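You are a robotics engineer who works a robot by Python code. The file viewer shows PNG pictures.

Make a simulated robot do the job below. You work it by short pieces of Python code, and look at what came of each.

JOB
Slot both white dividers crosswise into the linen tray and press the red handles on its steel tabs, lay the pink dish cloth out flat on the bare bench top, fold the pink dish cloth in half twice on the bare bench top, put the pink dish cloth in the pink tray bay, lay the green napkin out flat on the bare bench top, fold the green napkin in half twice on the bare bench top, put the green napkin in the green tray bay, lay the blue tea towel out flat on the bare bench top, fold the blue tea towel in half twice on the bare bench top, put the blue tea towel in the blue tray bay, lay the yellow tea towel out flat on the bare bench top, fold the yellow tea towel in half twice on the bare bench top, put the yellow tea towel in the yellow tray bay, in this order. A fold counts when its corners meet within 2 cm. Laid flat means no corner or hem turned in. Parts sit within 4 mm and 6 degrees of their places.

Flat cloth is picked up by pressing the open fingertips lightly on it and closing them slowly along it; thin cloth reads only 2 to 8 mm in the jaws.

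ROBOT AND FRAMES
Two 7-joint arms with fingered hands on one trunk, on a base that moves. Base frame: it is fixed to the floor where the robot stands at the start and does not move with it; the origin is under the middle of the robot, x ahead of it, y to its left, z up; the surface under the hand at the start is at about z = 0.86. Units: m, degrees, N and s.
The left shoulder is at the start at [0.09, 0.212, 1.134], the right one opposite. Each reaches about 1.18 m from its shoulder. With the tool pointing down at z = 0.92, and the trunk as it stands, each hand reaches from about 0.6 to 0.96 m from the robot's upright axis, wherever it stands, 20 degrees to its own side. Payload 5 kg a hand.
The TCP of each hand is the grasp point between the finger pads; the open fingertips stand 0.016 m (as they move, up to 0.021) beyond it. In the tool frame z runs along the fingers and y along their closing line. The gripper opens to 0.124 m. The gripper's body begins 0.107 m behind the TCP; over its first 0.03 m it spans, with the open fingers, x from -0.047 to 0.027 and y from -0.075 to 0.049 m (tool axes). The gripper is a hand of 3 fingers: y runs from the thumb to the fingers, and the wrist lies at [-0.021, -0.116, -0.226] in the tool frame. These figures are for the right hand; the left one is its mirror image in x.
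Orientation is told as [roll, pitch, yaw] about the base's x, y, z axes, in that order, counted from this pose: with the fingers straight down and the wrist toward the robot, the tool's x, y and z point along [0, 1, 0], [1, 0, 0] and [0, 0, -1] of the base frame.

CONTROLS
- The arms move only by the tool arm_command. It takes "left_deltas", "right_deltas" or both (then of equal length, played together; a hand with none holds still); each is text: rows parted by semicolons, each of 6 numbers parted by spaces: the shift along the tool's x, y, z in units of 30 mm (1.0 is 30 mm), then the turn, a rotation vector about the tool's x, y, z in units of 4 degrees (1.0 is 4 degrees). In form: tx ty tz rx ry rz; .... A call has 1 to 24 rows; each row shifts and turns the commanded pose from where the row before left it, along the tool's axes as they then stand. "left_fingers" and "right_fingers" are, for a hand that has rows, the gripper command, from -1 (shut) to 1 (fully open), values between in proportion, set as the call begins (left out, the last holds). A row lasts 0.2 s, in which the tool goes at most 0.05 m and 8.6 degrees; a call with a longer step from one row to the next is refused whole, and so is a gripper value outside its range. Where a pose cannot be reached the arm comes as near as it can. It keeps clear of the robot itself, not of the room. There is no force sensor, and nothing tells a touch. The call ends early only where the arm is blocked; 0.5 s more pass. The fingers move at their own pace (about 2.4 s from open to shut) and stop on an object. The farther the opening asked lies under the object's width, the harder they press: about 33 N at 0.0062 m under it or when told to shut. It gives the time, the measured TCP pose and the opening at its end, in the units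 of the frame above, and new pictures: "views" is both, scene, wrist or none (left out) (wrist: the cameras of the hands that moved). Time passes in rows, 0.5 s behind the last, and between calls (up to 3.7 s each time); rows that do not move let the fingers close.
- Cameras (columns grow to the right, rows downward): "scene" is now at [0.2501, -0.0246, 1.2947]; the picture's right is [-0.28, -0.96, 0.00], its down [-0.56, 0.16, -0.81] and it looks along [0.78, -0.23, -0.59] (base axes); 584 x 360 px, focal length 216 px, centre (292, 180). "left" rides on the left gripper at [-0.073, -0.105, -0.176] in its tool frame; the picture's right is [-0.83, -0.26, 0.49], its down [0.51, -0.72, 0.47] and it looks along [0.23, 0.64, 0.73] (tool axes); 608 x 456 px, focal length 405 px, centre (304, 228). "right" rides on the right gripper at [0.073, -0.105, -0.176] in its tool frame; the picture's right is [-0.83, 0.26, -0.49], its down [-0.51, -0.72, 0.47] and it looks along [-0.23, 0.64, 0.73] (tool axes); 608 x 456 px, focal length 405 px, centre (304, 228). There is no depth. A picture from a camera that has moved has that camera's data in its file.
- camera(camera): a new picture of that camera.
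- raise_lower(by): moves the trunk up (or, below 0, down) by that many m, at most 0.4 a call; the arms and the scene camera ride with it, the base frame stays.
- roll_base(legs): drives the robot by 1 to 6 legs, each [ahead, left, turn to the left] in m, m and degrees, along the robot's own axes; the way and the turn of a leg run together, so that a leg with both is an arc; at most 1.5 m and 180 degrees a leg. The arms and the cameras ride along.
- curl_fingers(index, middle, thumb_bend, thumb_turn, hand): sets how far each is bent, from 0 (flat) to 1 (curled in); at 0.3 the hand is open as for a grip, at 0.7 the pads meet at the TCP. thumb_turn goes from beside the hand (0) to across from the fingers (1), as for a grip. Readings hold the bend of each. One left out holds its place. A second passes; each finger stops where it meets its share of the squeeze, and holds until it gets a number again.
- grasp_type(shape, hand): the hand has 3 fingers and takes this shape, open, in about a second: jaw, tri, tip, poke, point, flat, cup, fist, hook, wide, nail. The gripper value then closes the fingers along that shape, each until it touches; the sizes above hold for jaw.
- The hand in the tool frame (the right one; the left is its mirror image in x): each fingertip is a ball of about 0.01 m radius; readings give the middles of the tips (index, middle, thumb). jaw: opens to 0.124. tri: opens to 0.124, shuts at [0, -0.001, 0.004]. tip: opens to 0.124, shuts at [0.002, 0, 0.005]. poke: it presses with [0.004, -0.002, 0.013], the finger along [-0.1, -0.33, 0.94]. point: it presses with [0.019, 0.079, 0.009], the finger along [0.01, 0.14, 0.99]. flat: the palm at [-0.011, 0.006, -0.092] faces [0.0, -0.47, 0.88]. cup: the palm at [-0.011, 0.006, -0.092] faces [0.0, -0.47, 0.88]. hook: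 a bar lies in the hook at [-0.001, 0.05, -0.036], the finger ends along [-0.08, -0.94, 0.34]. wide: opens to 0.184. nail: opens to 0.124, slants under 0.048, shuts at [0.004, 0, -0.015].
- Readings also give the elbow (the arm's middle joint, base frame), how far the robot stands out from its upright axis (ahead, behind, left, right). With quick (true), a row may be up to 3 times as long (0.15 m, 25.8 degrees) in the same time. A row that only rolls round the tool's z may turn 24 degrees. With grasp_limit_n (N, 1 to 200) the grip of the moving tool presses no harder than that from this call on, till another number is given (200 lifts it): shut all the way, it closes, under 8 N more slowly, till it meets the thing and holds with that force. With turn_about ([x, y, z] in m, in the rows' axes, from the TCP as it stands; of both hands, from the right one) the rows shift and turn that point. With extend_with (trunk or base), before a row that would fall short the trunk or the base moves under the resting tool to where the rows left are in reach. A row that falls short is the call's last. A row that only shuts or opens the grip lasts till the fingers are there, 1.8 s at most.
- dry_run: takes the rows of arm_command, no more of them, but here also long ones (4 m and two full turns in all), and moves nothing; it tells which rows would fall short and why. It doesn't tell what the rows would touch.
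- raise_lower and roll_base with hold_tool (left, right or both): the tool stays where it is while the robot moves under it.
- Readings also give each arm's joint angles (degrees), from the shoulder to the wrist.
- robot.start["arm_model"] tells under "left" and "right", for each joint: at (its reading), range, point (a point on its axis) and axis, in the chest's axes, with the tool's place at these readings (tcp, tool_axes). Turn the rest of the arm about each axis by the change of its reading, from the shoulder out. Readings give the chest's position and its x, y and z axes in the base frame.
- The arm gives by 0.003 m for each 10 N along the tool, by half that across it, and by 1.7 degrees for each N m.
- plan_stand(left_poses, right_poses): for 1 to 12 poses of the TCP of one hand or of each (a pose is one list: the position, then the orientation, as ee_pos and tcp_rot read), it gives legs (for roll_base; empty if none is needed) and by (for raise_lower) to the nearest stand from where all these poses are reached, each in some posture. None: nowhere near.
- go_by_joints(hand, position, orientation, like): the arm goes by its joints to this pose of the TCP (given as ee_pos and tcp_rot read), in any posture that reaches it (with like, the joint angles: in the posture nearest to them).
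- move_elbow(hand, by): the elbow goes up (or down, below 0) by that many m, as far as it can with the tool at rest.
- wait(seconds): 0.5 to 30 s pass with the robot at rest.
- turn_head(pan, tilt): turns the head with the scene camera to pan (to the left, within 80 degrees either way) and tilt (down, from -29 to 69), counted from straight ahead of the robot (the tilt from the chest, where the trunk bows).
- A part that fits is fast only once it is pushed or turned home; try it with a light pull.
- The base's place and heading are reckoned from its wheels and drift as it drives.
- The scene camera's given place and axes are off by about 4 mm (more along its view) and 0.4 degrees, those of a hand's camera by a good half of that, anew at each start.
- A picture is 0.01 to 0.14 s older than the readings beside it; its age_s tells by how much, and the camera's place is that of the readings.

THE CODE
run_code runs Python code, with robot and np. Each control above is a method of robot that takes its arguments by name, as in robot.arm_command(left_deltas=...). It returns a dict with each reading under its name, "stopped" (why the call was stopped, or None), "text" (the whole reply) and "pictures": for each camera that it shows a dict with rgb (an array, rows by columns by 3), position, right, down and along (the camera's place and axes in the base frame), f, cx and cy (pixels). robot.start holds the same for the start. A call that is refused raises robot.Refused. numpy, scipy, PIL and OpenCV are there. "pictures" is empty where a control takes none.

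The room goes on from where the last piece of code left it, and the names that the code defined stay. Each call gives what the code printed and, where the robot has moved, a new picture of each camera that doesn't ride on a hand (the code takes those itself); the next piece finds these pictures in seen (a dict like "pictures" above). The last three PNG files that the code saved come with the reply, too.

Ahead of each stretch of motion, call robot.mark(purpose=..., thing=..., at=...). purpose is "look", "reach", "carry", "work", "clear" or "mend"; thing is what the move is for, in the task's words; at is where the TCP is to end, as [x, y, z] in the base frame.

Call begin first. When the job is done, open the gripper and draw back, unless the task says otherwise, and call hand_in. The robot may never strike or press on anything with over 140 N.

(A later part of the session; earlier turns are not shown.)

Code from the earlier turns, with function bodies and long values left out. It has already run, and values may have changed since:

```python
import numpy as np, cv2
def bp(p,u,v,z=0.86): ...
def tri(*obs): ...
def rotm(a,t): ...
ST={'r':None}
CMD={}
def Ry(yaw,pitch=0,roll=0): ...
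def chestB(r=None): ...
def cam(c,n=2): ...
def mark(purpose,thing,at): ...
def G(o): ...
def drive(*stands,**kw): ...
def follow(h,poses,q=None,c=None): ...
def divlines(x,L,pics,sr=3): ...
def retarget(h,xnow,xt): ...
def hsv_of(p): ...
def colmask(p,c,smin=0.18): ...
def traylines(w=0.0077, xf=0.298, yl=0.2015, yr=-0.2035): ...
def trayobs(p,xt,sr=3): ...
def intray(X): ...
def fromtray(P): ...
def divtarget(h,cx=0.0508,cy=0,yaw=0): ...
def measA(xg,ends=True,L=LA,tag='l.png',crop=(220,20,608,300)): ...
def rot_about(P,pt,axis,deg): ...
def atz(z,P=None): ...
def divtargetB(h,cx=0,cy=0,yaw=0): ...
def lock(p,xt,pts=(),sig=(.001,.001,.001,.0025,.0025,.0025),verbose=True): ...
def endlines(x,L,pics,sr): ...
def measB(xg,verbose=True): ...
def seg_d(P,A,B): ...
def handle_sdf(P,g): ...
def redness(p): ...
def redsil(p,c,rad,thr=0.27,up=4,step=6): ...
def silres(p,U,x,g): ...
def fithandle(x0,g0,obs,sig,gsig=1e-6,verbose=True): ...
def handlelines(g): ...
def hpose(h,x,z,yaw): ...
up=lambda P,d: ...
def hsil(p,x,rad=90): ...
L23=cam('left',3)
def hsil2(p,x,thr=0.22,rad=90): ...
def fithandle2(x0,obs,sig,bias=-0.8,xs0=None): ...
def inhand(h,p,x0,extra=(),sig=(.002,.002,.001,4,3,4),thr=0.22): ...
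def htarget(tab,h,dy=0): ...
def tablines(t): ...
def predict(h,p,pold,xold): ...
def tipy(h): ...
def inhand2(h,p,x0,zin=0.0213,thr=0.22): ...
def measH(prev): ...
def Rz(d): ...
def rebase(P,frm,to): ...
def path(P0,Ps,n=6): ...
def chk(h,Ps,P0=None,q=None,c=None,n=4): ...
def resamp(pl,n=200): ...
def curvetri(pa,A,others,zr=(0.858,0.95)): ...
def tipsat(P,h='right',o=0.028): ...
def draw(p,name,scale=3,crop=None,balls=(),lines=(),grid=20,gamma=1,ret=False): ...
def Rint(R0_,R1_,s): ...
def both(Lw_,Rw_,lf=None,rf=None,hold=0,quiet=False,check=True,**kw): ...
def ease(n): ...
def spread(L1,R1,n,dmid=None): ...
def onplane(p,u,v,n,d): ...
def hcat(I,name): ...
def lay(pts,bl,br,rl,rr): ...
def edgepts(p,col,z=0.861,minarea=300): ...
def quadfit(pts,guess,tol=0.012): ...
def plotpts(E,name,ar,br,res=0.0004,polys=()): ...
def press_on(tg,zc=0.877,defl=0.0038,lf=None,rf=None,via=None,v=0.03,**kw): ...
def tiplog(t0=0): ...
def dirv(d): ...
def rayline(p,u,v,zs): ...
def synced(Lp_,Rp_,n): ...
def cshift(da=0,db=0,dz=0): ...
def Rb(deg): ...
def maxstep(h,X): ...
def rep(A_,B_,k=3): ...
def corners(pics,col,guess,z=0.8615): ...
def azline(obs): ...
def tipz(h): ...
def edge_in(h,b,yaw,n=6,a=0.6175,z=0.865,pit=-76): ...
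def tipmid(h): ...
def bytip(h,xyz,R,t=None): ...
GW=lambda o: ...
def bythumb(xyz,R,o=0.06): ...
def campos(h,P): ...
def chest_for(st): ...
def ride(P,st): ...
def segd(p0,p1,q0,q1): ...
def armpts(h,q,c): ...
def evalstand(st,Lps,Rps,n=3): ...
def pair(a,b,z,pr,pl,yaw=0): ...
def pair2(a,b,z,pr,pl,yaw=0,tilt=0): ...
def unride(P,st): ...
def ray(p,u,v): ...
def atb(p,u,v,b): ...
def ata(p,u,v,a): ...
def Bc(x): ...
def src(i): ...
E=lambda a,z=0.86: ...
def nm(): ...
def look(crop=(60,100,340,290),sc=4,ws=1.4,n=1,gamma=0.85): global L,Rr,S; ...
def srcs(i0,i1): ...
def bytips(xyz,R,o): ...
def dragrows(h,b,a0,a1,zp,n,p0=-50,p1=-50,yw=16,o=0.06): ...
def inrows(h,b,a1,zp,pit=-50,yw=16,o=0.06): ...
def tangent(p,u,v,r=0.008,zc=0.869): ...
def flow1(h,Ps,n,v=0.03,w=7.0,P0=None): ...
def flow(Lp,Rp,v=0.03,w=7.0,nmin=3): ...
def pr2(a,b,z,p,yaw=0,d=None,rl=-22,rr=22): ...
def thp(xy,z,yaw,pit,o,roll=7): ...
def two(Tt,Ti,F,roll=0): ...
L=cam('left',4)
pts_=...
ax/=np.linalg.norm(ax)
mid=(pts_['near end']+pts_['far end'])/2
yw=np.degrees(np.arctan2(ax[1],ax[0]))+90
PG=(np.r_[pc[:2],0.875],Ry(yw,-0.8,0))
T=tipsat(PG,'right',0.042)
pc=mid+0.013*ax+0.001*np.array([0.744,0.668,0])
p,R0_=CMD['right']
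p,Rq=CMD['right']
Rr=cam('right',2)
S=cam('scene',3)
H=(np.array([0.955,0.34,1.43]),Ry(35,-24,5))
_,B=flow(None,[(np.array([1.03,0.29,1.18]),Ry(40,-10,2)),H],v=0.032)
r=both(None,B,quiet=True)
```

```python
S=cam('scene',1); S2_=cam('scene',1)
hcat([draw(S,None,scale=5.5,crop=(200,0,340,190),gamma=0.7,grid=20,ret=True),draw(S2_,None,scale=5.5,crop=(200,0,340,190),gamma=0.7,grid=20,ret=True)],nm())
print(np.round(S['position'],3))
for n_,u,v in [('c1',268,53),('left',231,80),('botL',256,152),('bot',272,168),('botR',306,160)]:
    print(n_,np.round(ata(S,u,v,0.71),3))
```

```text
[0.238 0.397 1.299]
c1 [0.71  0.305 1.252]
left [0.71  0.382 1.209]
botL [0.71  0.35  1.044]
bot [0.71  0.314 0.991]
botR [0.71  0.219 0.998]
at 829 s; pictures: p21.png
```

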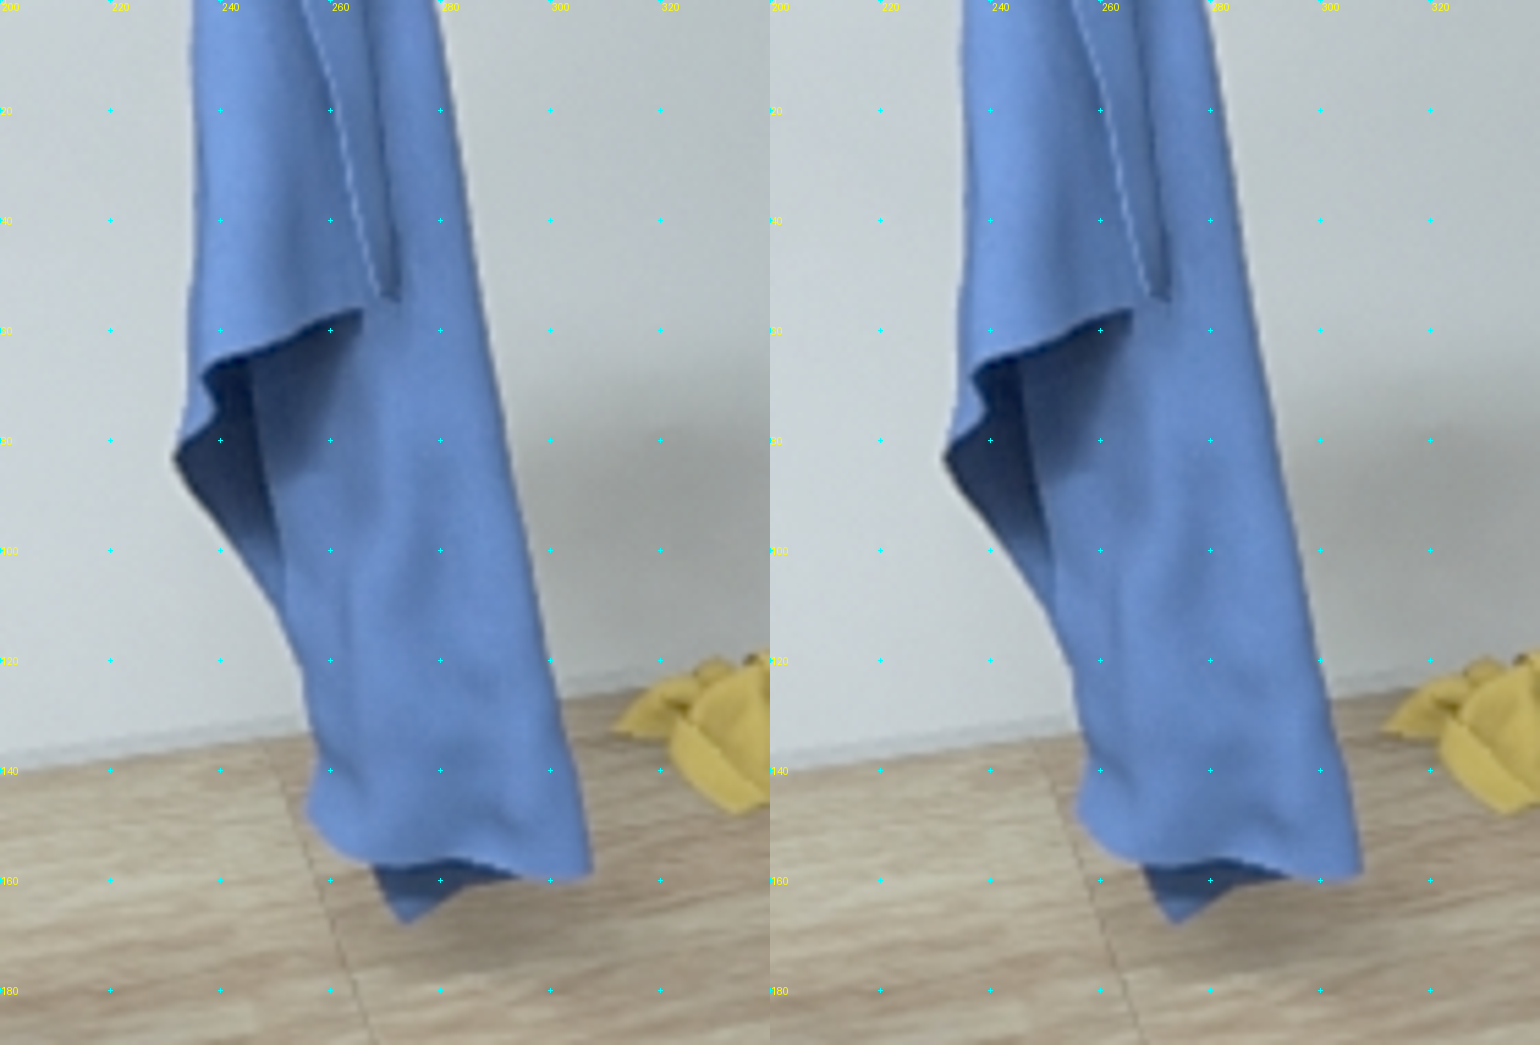

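```python
c=chestB()
def armgap(ql,qr,c):
    Lq=armpts('left',ql,c); R_=armpts('right',qr,c)
    return min(segd(Lq[i],Lq[i+1],R_[j],R_[j+1]) for i in range(len(Lq)-1) for j in range(len(R_)-1))
for bR in (0.28,0.36,0.44):
  for psi,pit in ((-55,-10),(-75,-10),(-95,-5),(-110,0)):
    H=(np.array([0.76,bR,1.43]),Ry(psi,pit,5))
    oR=follow('right',path(CMD['right'],[H],12))
    ang=np.radians(-90+psi-35); C3=H[0]+np.array([0.10*np.cos(ang),0.10*np.sin(ang),-0.41]); yl=np.degrees(ang)+180+90
    PL=(C3,Ry(yl,-2,-68)); oL=follow('left',path(CMD['left'],[PL],12))
    print(bR,psi,round(yl),'R',np.round(oR[-1][0]).astype(int).tolist(),round(max(x[1] for x in oR),3),np.round(oR[-1][2],2),'L',np.round(oL[-1][0]).astype(int).tolist(),round(max(x[1] for x in oL),3),np.round(oL[-1][2],2),round(armgap(oL[-1][0],oR[-1][0],c),2))
```

```text
0.28 -55 90 R [170, 24, -97, 77, 78, -114, 93] 0.008 [0.4  0.05 1.46] L [109, 15, -86, 116, 3, -114, 172] 0.155 [0.54 0.72 1.02] 0.38
0.28 -75 70 R [170, 19, -105, 69, 82, -114, 104] 0.066 [0.41 0.09 1.46] L [115, 21, -90, 126, 9, -114, 172] 0.061 [0.53 0.77 1.07] 0.35
0.28 -95 50 R [170, -12, -146, 21, 131, -114, 91] 0.109 [0.42 0.33 1.45] L [116, 29, -90, 133, 8, -103, 167] 0.0 [0.51 0.83 1.07] 0.31
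0.28 -110 35 R [170, -4, -146, 31, 121, -114, 113] 0.119 [0.43 0.26 1.46] L [110, 40, -84, 133, 8, -78, 156] 0.0 [0.46 0.91 1.05] 0.39
0.36 -55 90 R [170, 16, -98, 72, 81, -114, 96] 0.011 [0.41 0.11 1.47] L [109, 26, -86, 125, 5, -114, 172] 0.143 [0.51 0.81 1.03] 0.39
0.36 -75 70 R [170, 10, -106, 63, 86, -114, 107] 0.068 [0.42 0.16 1.47] L [115, 30, -90, 133, 9, -114, 172] 0.046 [0.51 0.84 1.07] 0.37
0.36 -95 50 R [170, -12, -146, 27, 118, -114, 101] 0.097 [0.42 0.32 1.45] L [114, 41, -88, 138, 7, -97, 164] 0.0 [0.46 0.92 1.07] 0.35
0.36 -110 35 R [170, -9, -146, 30, 126, -114, 118] 0.121 [0.43 0.3  1.45] L [109, 52, -82, 136, 10, -70, 154] 0.0 [0.39 0.99 1.06] 0.41
0.44 -55 90 R [170, 7, -98, 65, 83, -114, 98] 0.012 [0.42 0.18 1.47] L [110, 36, -85, 132, 6, -114, 172] 0.124 [0.48 0.88 1.04] 0.41
0.44 -75 70 R [170, 0, -109, 52, 90, -114, 106] 0.068 [0.42 0.24 1.47] L [115, 39, -90, 139, 9, -114, 172] 0.025 [0.47 0.9  1.07] 0.37
0.44 -95 50 R [170, -17, -146, 25, 122, -114, 105] 0.095 [0.42 0.37 1.44] L [112, 53, -86, 141, 7, -88, 162] 0.0 [0.39 0.99 1.07] 0.38
0.44 -110 35 R [170, -15, -146, 28, 131, -114, 123] 0.122 [0.42 0.35 1.44] L [108, 63, -81, 137, 11, -59, 153] 0.0 [0.32 1.04 1.07] 0.39
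at 829 s; pictures: none, as the robot has not moved
```

```python
def spinR(psi,tilt=25,az=25):
    """hand spun by psi about its own z; the fingers lean by tilt toward the compass direction az"""
    axis=np.array([np.sin(np.radians(az)),-np.cos(np.radians(az)),0.0])
    return rotm(axis,np.radians(tilt))@Ry(psi,0,0)
print(np.round(spinR(35,24,35)[:,2],3),np.round(CMD['right'][1][:,2],3))
for a_,bR,z_ in ((0.72,0.30,1.45),(0.70,0.34,1.45),(0.76,0.30,1.47),(0.68,0.28,1.47)):
  for tilt,az in ((30,40),(40,40),(30,70),(45,60)):
    ps=[(CMD['right'][0]+(np.array([a_,bR,z_])-CMD['right'][0])*min(1,s*1.5),spinR(35+s*180,24+(tilt-24)*s,45+(az-45)*s)) for s in np.linspace(0,1,25)[1:]]
    oR=follow('right',ps)
    print((a_,bR,z_),tilt,az,np.round(oR[11][0]).astype(int).tolist(),np.round(oR[-1][0]).astype(int).tolist(),[round(x[1],3) for x in oR[11::4]],np.round(oR[-1][2],2))
```

```text
[ 0.333  0.233 -0.914] [ 0.277  0.31  -0.91 ]
(0.72, 0.3, 1.45) 30 40 [139, 22, -37, 61, 114, -113, -68] [170, 26, -98, 67, 128, -114, -168] [np.float64(0.0), np.float64(0.0), np.float64(0.035), np.float64(0.057)] [0.39 0.03 1.45]
(0.72, 0.3, 1.45) 40 40 [137, 24, -35, 65, 114, -109, -70] [170, 28, -95, 67, 126, -114, -168] [np.float64(0.0), np.float64(0.0), np.float64(0.002), np.float64(0.014)] [0.39 0.02 1.45]
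(0.72, 0.3, 1.45) 30 70 [138, 21, -34, 58, 118, -113, -66] [170, 27, -103, 63, 143, -114, -171] [np.float64(0.0), np.float64(0.007), np.float64(0.055), np.float64(0.074)] [0.39 0.02 1.45]
(0.72, 0.3, 1.45) 45 60 [135, 24, -32, 65, 117, -107, -69] [168, 29, -95, 61, 138, -114, -172] [np.float64(0.0), np.float64(0.0), np.float64(0.0), np.float64(0.01)] [0.39 0.01 1.44]
(0.7, 0.34, 1.45) 30 40 [138, 21, -37, 65, 115, -111, -65] [170, 24, -96, 69, 130, -114, -163] [np.float64(0.0), np.float64(0.0), np.float64(0.025), np.float64(0.052)] [0.39 0.04 1.46]
(0.7, 0.34, 1.45) 40 40 [137, 23, -35, 69, 114, -107, -66] [170, 25, -92, 68, 128, -114, -163] [np.float64(0.0), np.float64(0.0), np.float64(0.0), np.float64(0.01)] [0.39 0.04 1.45]
(0.7, 0.34, 1.45) 30 70 [137, 21, -34, 62, 118, -110, -63] [170, 25, -101, 64, 145, -114, -167] [np.float64(0.0), np.float64(0.0), np.float64(0.04), np.float64(0.064)] [0.4  0.04 1.45]
(0.7, 0.34, 1.45) 45 60 [134, 23, -32, 69, 117, -105, -66] [168, 26, -94, 62, 140, -114, -169] [np.float64(0.0), np.float64(0.0), np.float64(0.0), np.float64(0.0)] [0.4  0.03 1.44]
(0.76, 0.3, 1.47) 30 40 [143, 19, -39, 51, 112, -114, -74] [170, 23, -100, 59, 126, -114, -172] [np.float64(0.0), np.float64(0.013), np.float64(0.051), np.float64(0.066)] [0.4  0.06 1.46]
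(0.76, 0.3, 1.47) 40 40 [140, 21, -37, 56, 112, -111, -75] [170, 24, -96, 59, 125, -114, -172] [np.float64(0.0), np.float64(0.0), np.float64(0.018), np.float64(0.025)] [0.4  0.05 1.46]
(0.76, 0.3, 1.47) 30 70 [142, 19, -38, 48, 117, -114, -72] [170, 24, -104, 57, 142, -114, -172] [np.float64(0.0), np.float64(0.031), np.float64(0.073), np.float64(0.09)] [0.4  0.05 1.45]
(0.76, 0.3, 1.47) 45 60 [138, 21, -34, 56, 115, -109, -74] [166, 26, -92, 55, 134, -114, -172] [np.float64(0.0), np.float64(0.0), np.float64(0.025), np.float64(0.033)] [0.41 0.03 1.43]
(0.68, 0.28, 1.47) 30 40 [139, 24, -35, 65, 116, -114, -65] [170, 32, -93, 74, 128, -114, -163] [np.float64(0.0), np.float64(0.0), np.float64(0.045), np.float64(0.074)] [ 0.38 -0.01  1.44]
(0.68, 0.28, 1.47) 40 40 [137, 26, -34, 69, 116, -110, -66] [170, 33, -89, 74, 126, -114, -163] [np.float64(0.0), np.float64(0.0), np.float64(0.012), np.float64(0.031)] [ 0.37 -0.02  1.44]
(0.68, 0.28, 1.47) 30 70 [138, 23, -33, 62, 120, -114, -62] [170, 32, -97, 69, 143, -114, -165] [np.float64(0.0), np.float64(0.005), np.float64(0.056), np.float64(0.085)] [ 0.38 -0.01  1.44]
(0.68, 0.28, 1.47) 45 60 [135, 26, -31, 68, 119, -108, -65] [170, 33, -93, 67, 139, -114, -169] [np.float64(0.0), np.float64(0.0), np.float64(0.004), np.float64(0.017)] [ 0.37 -0.02  1.44]
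at 829 s; pictures: none, as the robot has not moved
```

```python
S149=S
P0=CMD['right']; T1=np.array([0.71,0.32,1.45])
n=22; B=[]
R00=spinR(35,24,45)
for s in ease(n):
    Rn=spinR(35+s*135,24+19*s,45+10*s)
    B.append((P0[0]+(T1-P0[0])*s,Rint(P0[1],R00,min(1,4*s))@R00.T@Rn))
LP=(np.array([0.675,0.535,1.075]),Ry(3,-3,-68))
A=flow1('left',[LP],n); rep(A,B,7)
mark('carry','blue tea towel',T1)
r=both(A,B,hold=3)
```

```text
left step (np.float64(0.007), np.float64(3.6)) [[142, 63, -80, 135, 78, -90, 80], [134, 70, -79, 133, 77, -69, 83], [123, 74, -79, 130, 75, -40, 87], [115, 73, -80, 127, 70, -19, 93], [115, 73, -80, 127, 70, -19, 93]] e 0.0002
right step (np.float64(0.002), np.float64(7.6)) [[135, 37, -44, 95, 85, -83, 22], [130, 33, -36, 85, 104, -84, -24], [134, 23, -32, 67, 117, -108, -75], [150, 27, -61, 59, 135, -114, -118], [150, 27, -61, 59, 135, -114, -118]] e 0.0001
t 835.1 stopped: None base [-0.0145  0.4204 -0.1   ] chest z 1.1459
  left [0.6758 0.5359 1.0741] [-67.8  -3.2   3.1] open 0.041 elb [0.25 1.08 1.11] q [116  73 -81 126  70 -19  93] err [ 0.8  0.9 -0.9]
  right [0.7103 0.3214 1.45  ] [-40.2  16.7 163.7] open 0.0 elb [0.47 0.02 1.34] q [ 149   26  -60   58  134 -115 -118] err [0.3 1.4 0. ]
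at 835 s; pictures: scene
```

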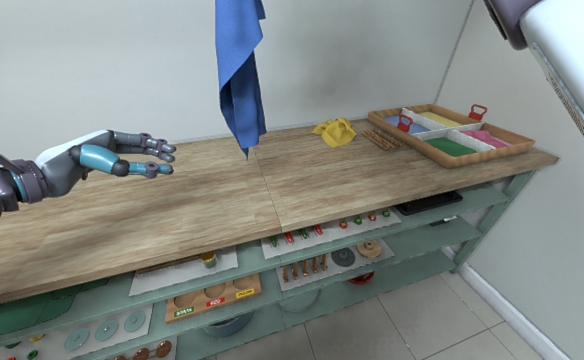

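```python
S=cam('scene',1); L=cam('left',1); Rr=cam('right',1)
hcat([draw(S,None,scale=5,crop=(200,0,340,190),gamma=0.7,grid=20,ret=True),draw(L,None,scale=2,gamma=0.7,grid=40,ret=True)],nm())
draw(Rr,nm(),scale=1.6,gamma=0.7,grid=40)
```

```text
at 838 s; pictures: p22.png, p23.png
```

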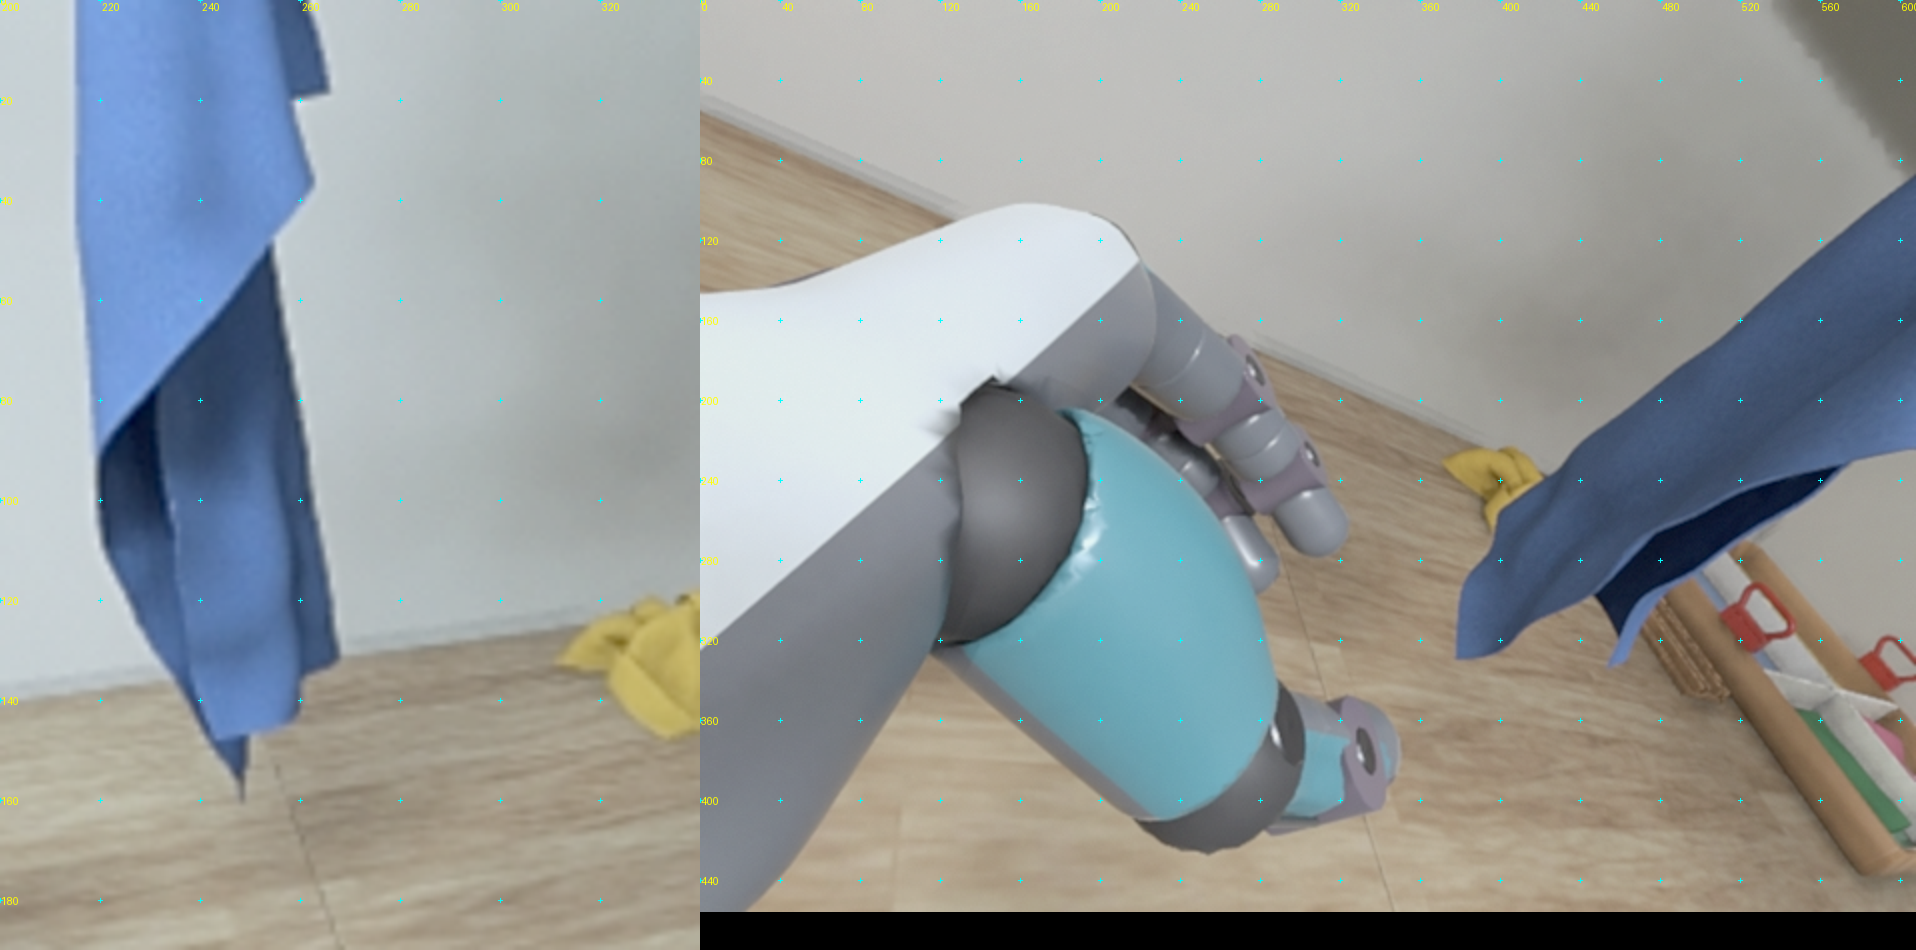

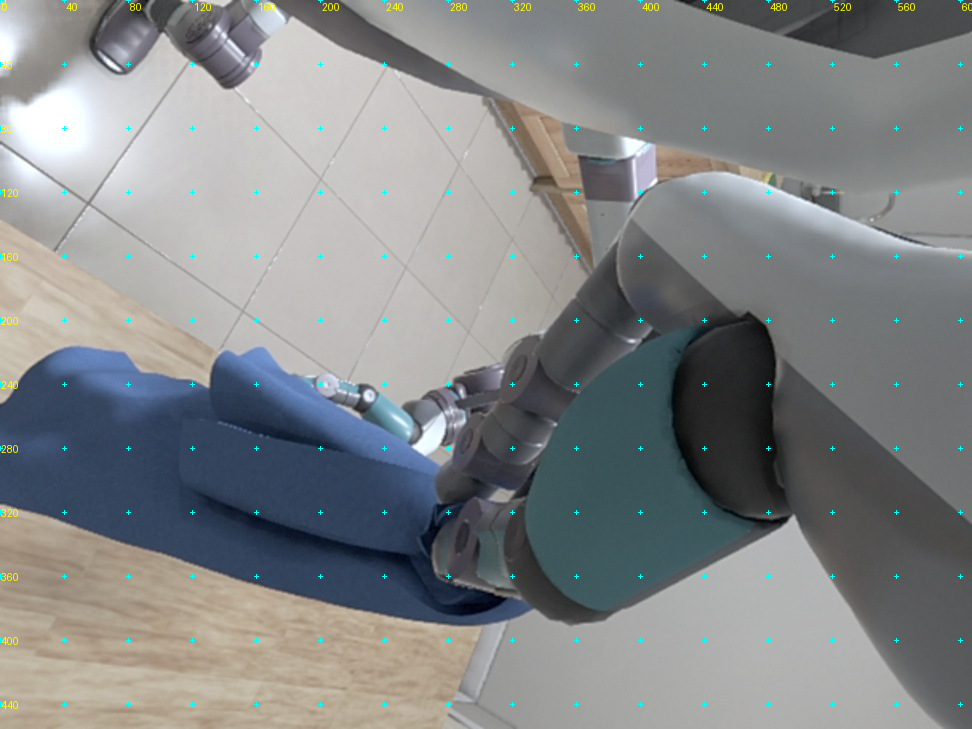

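```python
S150,L150=S,L
for s_ in [(248.3,160),(243,147.5),(259,143),(268,131.5)]:
    for l_ in [(378,329),(455,333),(399,257),(448,297)]:
        X,res=tri((S,*s_),(L,*l_)); print(s_,l_,np.round(X,3),round(float(max(np.abs(res[0]).max(),np.abs(res[1]).max())),1))
L=cam('left',3); S=cam('scene',4)
hcat([draw(S,None,scale=10,crop=(210,70,280,170),gamma=0.55,grid=10,ret=True),draw(L,None,scale=4.5,crop=(360,130,608,350),gamma=0.5,grid=20,ret=True)],nm())
```

```text
(248.3, 160) (378, 329) [0.746 0.37  1.002] 1.9
(248.3, 160) (455, 333) [0.691 0.37  1.052] 15.8
(248.3, 160) (399, 257) [0.775 0.367 1.026] 31.3
(248.3, 160) (448, 297) [0.713 0.369 1.053] 28.1
(243, 147.5) (378, 329) [0.741 0.383 1.027] 15.3
(243, 147.5) (455, 333) [0.692 0.38  1.07 ] 0.2
(243, 147.5) (399, 257) [0.779 0.375 1.044] 14.9
(243, 147.5) (448, 297) [0.716 0.378 1.069] 11.6
(259, 143) (378, 329) [0.768 0.341 1.01 ] 20.3
(259, 143) (455, 333) [0.712 0.341 1.058] 6.0
(259, 143) (399, 257) [0.819 0.327 1.025] 8.5
(259, 143) (448, 297) [0.742 0.336 1.057] 5.2
(268, 131.5) (378, 329) [0.78  0.32  1.017] 30.4
(268, 131.5) (455, 333) [0.726 0.318 1.063] 17.9
(268, 131.5) (399, 257) [0.85  0.293 1.025] 4.1
(268, 131.5) (448, 297) [0.761 0.309 1.06 ] 7.5
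at 838 s; pictures: p24.png
```

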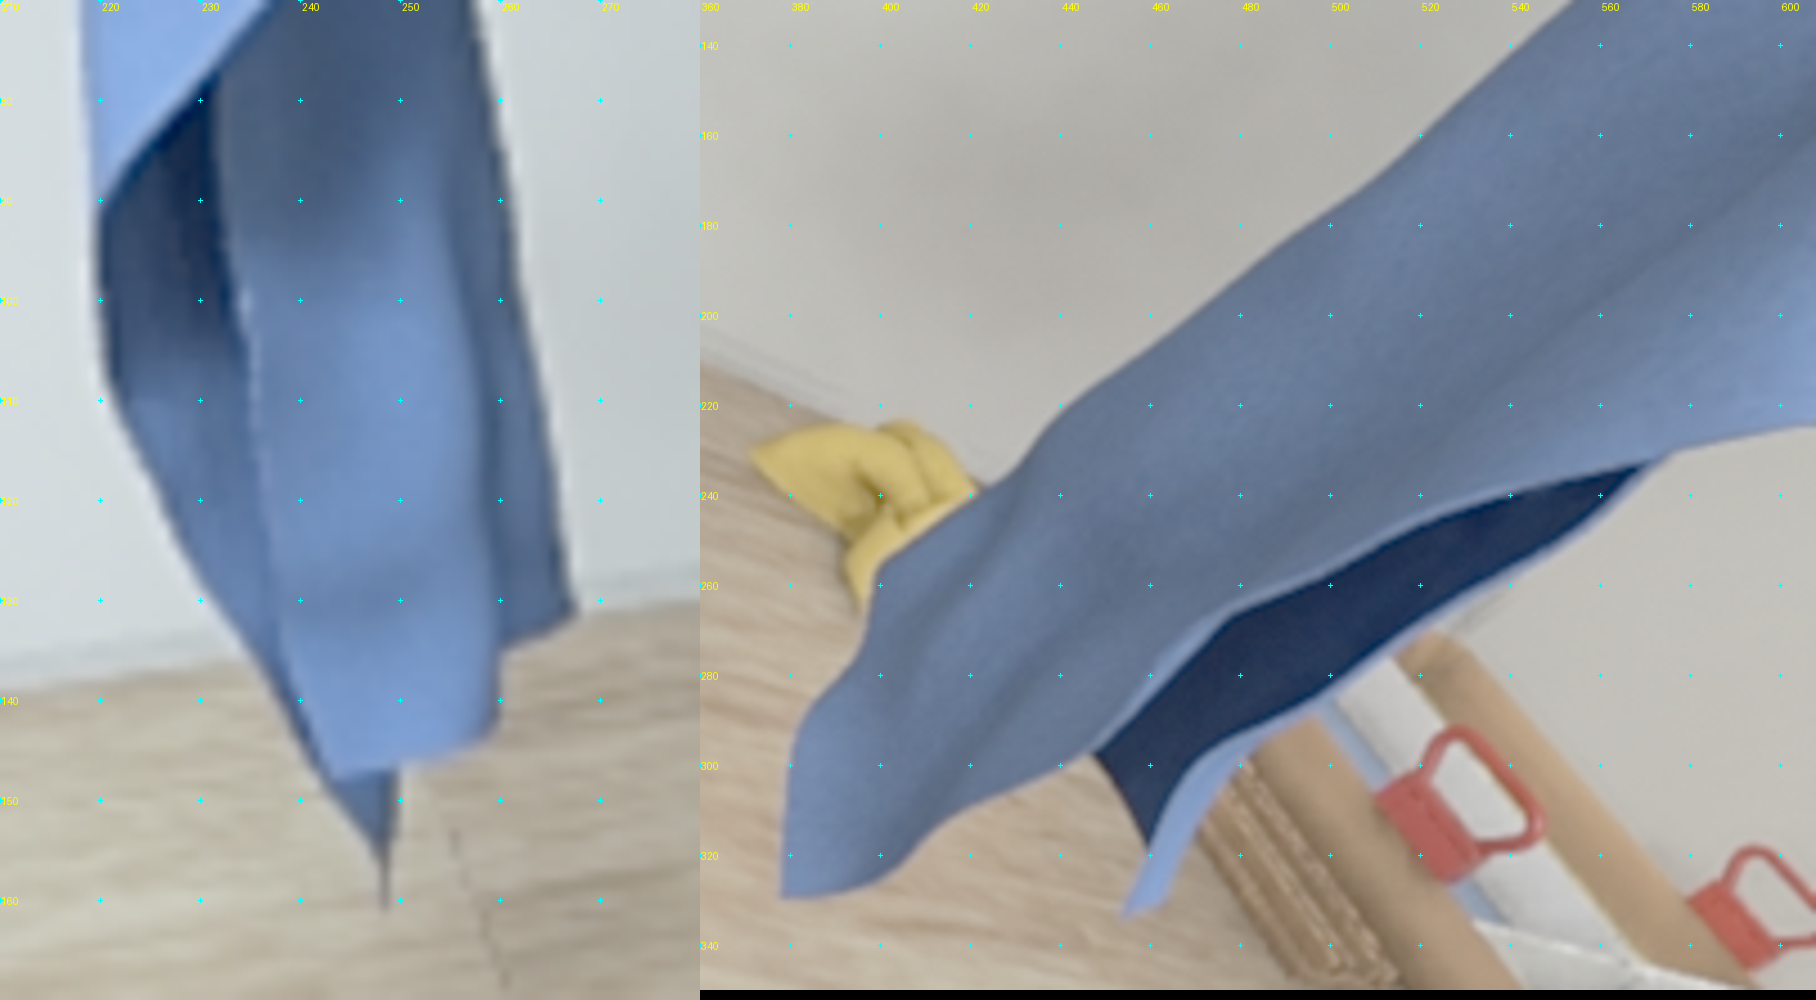

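```python
def ctri(pa,A,pb,Bc_,dr=(0.15,0.8),pr=True):
    cb=resamp(Bc_); out=[]
    for u,v in A:
        d=ray(pa,u,v); ts=np.arange(dr[0],dr[1],0.001); Xs=pa['position']+ts[:,None]*d
        Y=Xs-pb['position']; dep=Y@pb['along']; uv=np.c_[pb['cx']+pb['f']*(Y@pb['right'])/dep,pb['cy']+pb['f']*(Y@pb['down'])/dep]
        e=np.min(np.linalg.norm(uv[:,None]-np.asarray(cb)[None],axis=2),axis=1); e[dep<0.02]=1e9; i=np.argmin(e); out.append(Xs[i])
        if pr: print((u,v),np.round(Xs[i],3),round(float(e[i]),1))
    return np.array(out)
print('C3 hem'); H3=ctri(L,[(453.5,333.5),(459.5,318),(465,305),(473,296),(490,287),(520,268),(555,246)],S,[(243.2,148),(240.5,140),(238.5,133),(236.5,120),(235,105),(233,92),(231.5,77)])
print('outer hem'); HO=ctri(L,[(400,325),(418,310),(447,297),(462,280),(478,265),(520,246),(570,232)],S,[(248.3,159),(243,149),(237.5,137),(228,123),(221,109),(219.5,92),(225,84),(232,77),(245,60)])
print('bottom'); print(tri((S,258.5,143.5),(L,462.5,330)))
```

```text
C3 hem
(453.5, 333.5) [0.693 0.379 1.068] 0.2
(459.5, 318) [0.699 0.381 1.08 ] 0.0
(465, 305) [0.703 0.383 1.09 ] 0.2
(473, 296) [0.704 0.384 1.1  ] 0.1
(490, 287) [0.702 0.384 1.114] 0.2
(520, 268) [0.699 0.384 1.139] 0.2
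(555, 246) [0.697 0.382 1.164] 0.1
outer hem
(400, 325) [0.732 0.373 1.025] 0.2
(418, 310) [0.727 0.38  1.052] 0.1
(447, 297) [0.716 0.387 1.083] 0.1
(462, 280) [0.714 0.395 1.103] 0.1
(478, 265) [0.711 0.402 1.122] 0.2
(520, 246) [0.698 0.409 1.153] 0.2
(570, 232) [0.685 0.408 1.179] 0.2
bottom
(array([0.709 , 0.3422, 1.0627]), [array([-0. ,  1.2]), array([ 1.7, -2.7])])
at 838 s; pictures: none, as the robot has not moved
```

```python
def byindex(h,xyz,R,o):
    s=1 if h=='right' else -1
    return (np.array(xyz,float)-R@np.array([s*0.009,0.01+o/2,0.005]),R)
Rq=Ry(32,-2,-80); o=0.032
P1=byindex('left',(0.707,0.408,1.068),Rq,o)
A,_=flow([(np.array([0.68,0.46,1.066]),Ry(22,-2,-77)),P1],None,v=0.022); rep(A,None,20)
print(np.round(tipsat(P1,'left',o),3),np.round(campos('left',P1),3))
mark('reach','blue tea towel',[0.70,0.355,1.085])
r=both(A,None,lf=GW(o),hold=1)
L=cam('left',2); S=cam('scene',3); print(np.round(tipz('left'),4).tolist())
hcat([draw(S,None,scale=8,crop=(190,70,280,180),gamma=0.55,grid=10,ret=True,balls=tipz('left')),draw(L,None,scale=3.5,crop=(240,180,520,440),gamma=0.5,grid=20,ret=True)],nm())
```

```text
left step (np.float64(0.019), np.float64(5.0)) [[112, 72, -78, 128, 57, -21, 107], [91, 45, -64, 137, 0, -68, 151]] e 0.0002
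[[0.707 0.408 1.067]
 [0.705 0.412 1.043]
 [0.66  0.383 1.058]] [0.505 0.479 1.158]
t 840.4 stopped: None base [-0.0145  0.4204 -0.1   ] chest z 1.1464
  left [0.682  0.401  1.0574] [-80.   -2.   32.1] open 0.0314 elb [0.39 0.95 0.94] q [ 90  45 -63 137   0 -68 150] err [ 0.2  1.1 -1.7]
  right [0.7105 0.3214 1.4499] [-40.2  16.7 163.7] open 0.0 elb [0.47 0.02 1.34] q [ 149   27  -60   58  134 -115 -118] err [ 0.5  1.4 -0.1]
[[0.7061, 0.4087, 1.0658], [0.706, 0.413, 1.0419], [0.6611, 0.3835, 1.0562]]
at 841 s; pictures: scene, p25.png
```

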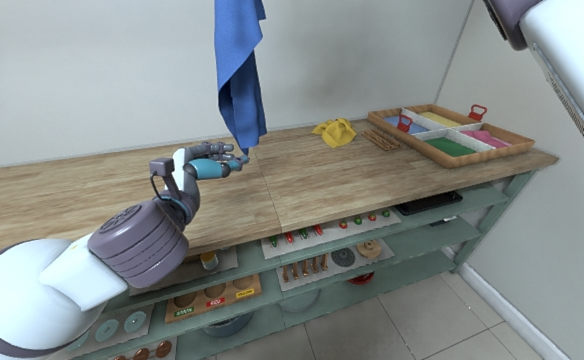

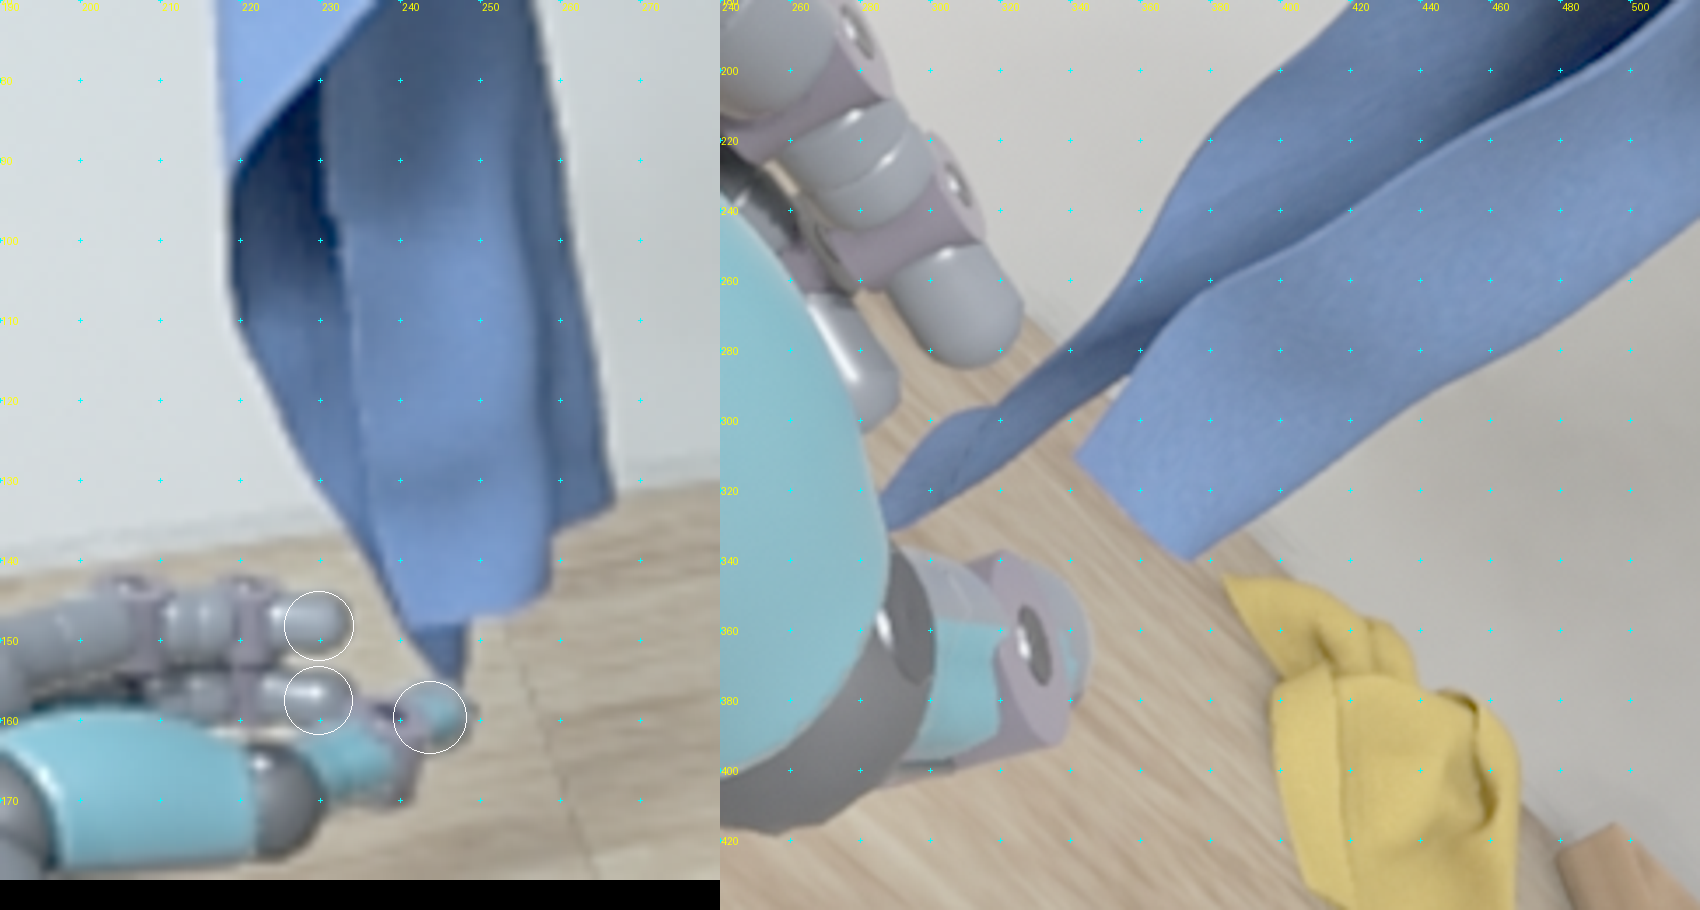

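```python
print(tri((S,241,148.5),(L,341,310)), tri((S,257.8,144),(L,373,340)))
H3=ctri(L,[(358,285),(378,262),(410,243)],S,[(241.2,148),(238.5,140),(236.5,133),(235,120),(233.5,105),(231.5,92)])
Pts=[(0.708,0.398,1.068),(0.709,0.386,1.069),(0.712,0.376,1.073),(0.716,0.371,1.081),(0.719,0.369,1.089),(0.720,0.368,1.094)]
A=[byindex('left',x,Ry(32-1.2*i,-2,-80),o) for i,x in enumerate(Pts)]
r=both(A,None,hold=1)
L=cam('left',2); S=cam('scene',3); print(np.round(tipz('left'),4).tolist())
hcat([draw(S,None,scale=8,crop=(190,70,280,180),gamma=0.55,grid=10,ret=True,balls=tipz('left')),draw(L,None,scale=3.5,crop=(240,180,520,440),gamma=0.5,grid=20,ret=True)],nm())
```

```text
(array([0.6876, 0.3847, 1.0715]), [array([-0.1, -0.4]), array([-1. ,  1.3])]) (array([0.7131, 0.343 , 1.0622]), [array([0.1, 0.4]), array([ 0.9, -1.2])])
(358, 285) [0.696 0.387 1.086] 0.1
(378, 262) [0.701 0.388 1.101] 0.0
(410, 243) [0.698 0.387 1.121] 0.1
t 842.4 stopped: None base [-0.0146  0.4203 -0.1   ] chest z 1.1469
  left [0.6942 0.3629 1.0863] [-79.9  -2.2  26.2] open 0.0314 elb [0.41 0.93 0.96] q [ 94  42 -63 133   6 -63 146] err [0.2 0.4 1.2]
  right [0.7104 0.3213 1.4499] [-40.2  16.7 163.7] open 0.0 elb [0.47 0.02 1.34] q [ 149   27  -60   58  134 -115 -118] err [ 0.4  1.3 -0.1]
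[[0.719, 0.3681, 1.0948], [0.7194, 0.3725, 1.0709], [0.6717, 0.3477, 1.085]]
at 843 s; pictures: scene, p26.png
```

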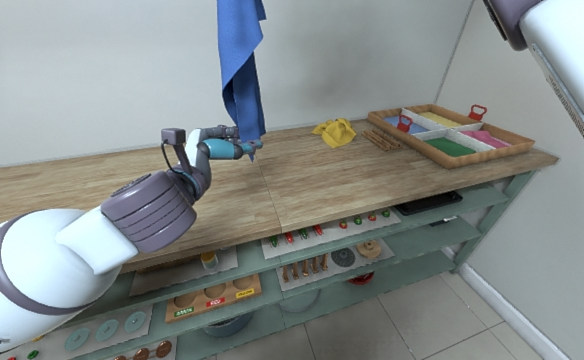

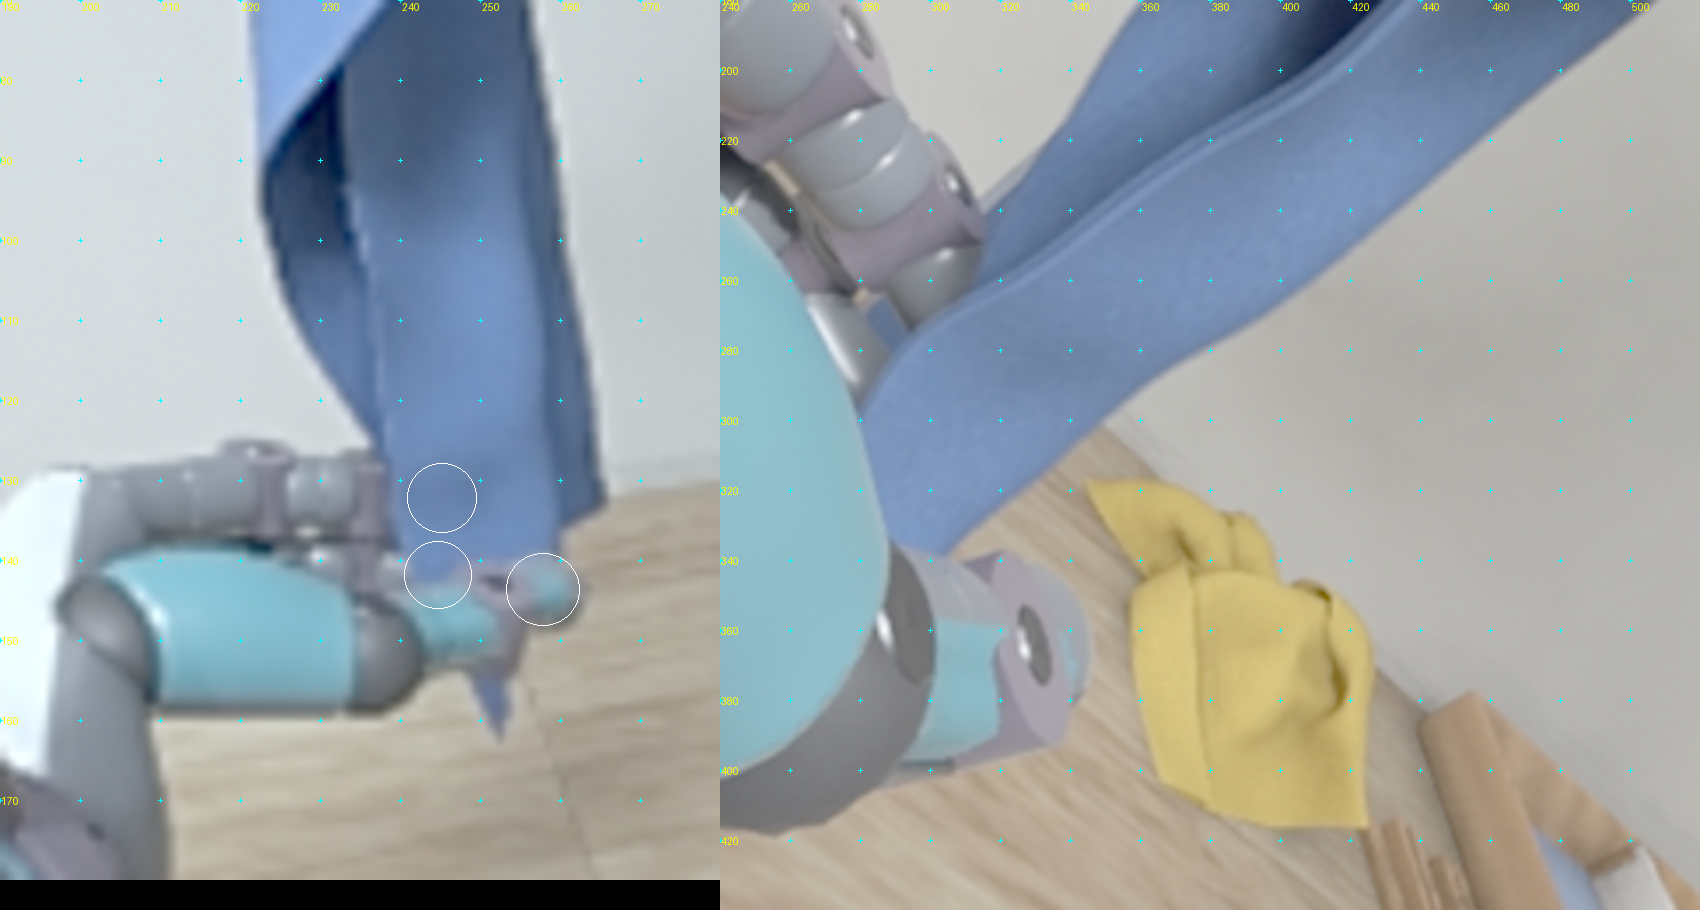

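```python
p,Rq=CMD['left']
d=Rq@np.array([-0.003,0.005,0.004])
A=[(p+d*s,Rq) for s in (0.6,1,1,1,1,1)]
r=both(A,None,lf=-1,grasp_limit_n=12)
L=cam('left',2); S=cam('scene',3); print(np.round(tipz('left'),4).tolist(),ST['r']['left_bend'])
hcat([draw(S,None,scale=8,crop=(190,70,280,180),gamma=0.55,grid=10,ret=True),draw(L,None,scale=3.5,crop=(240,180,520,440),gamma=0.5,grid=20,ret=True)],nm())
# plan the swap of heights
def swap(L1,R1,n,dmid,Lmid=None,Rmids=None):
    A,B=spread(L1,R1,n,dmid); return A,B
L1=(np.array([0.70,0.48,1.45]),Ry(-10,-20,0)); R1=(np.array([0.68,0.335,1.13]),Ry(-8,-2,55))
n=34
P0l,P0r=CMD['left'],CMD['right']
A=flow1('left',[(np.array([0.69,0.47,1.12]),Ry(15,-2,-65)),(np.array([0.685,0.575,1.27]),Ry(0,-8,-32)),L1],n)
B=flow1('right',[(np.array([0.71,0.25,1.40]),spinR(115,33,55)),(np.array([0.70,0.225,1.28]),spinR(50,28,60)),R1],n)
rep(A,B,6); print([round(float(np.linalg.norm(x[0]-y[0])),3) for x,y in zip(A,B)])
```

```text
t 844.6 stopped: None base [-0.0145  0.4204 -0.1   ] chest z 1.1468
  left [0.7012 0.3615 1.0882] [-79.9  -2.2  26.2] open 0.0 elb [0.42 0.93 0.97] q [ 94  42 -63 132   7 -62 147] err [0.8 0.8 0.7]
  right [0.7104 0.3214 1.45  ] [-40.2  16.7 163.7] open 0.0 elb [0.47 0.02 1.34] q [ 149   27  -60   58  134 -115 -118] err [0.4 1.4 0. ]
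[[0.7113, 0.3575, 1.0966], [0.7089, 0.3625, 1.0713], [0.6922, 0.352, 1.0866]] [0.69, 0.7, 0.7, 1.0]
left step (np.float64(0.019), np.float64(3.6)) [[95, 43, -63, 133, 9, -61, 146], [104, 56, -64, 133, 32, -51, 132], [120, 65, -67, 127, 66, -50, 99], [135, 61, -65, 116, 86, -69, 70], [146, 50, -66, 108, 83, -82, 61], [155, 39, -69, 100, 78, -89, 54], [157, 36, -70, 97, 76, -91, 52]] e 0.0002
right step (np.float64(0.016), np.float64(7.0)) [[149, 27, -60, 59, 135, -114, -115], [146, 35, -62, 65, 139, -103, -93], [142, 48, -65, 78, 140, -82, -63], [143, 62, -75, 99, 127, -57, -23], [145, 68, -87, 114, 106, -41, 30], [143, 67, -95, 125, 77, -36, 86], [140, 66, -94, 128, 66, -38, 105]] e 0.0001
[0.363, 0.361, 0.36, 0.359, 0.358, 0.358, 0.359, 0.359, 0.36, 0.36, 0.361, 0.361, 0.361, 0.362, 0.362, 0.362, 0.361, 0.36, 0.358, 0.354, 0.349, 0.343, 0.336, 0.33, 0.325, 0.321, 0.319, 0.319, 0.321, 0.325, 0.331, 0.338, 0.345, 0.352]
at 847 s; pictures: scene, p27.png
```

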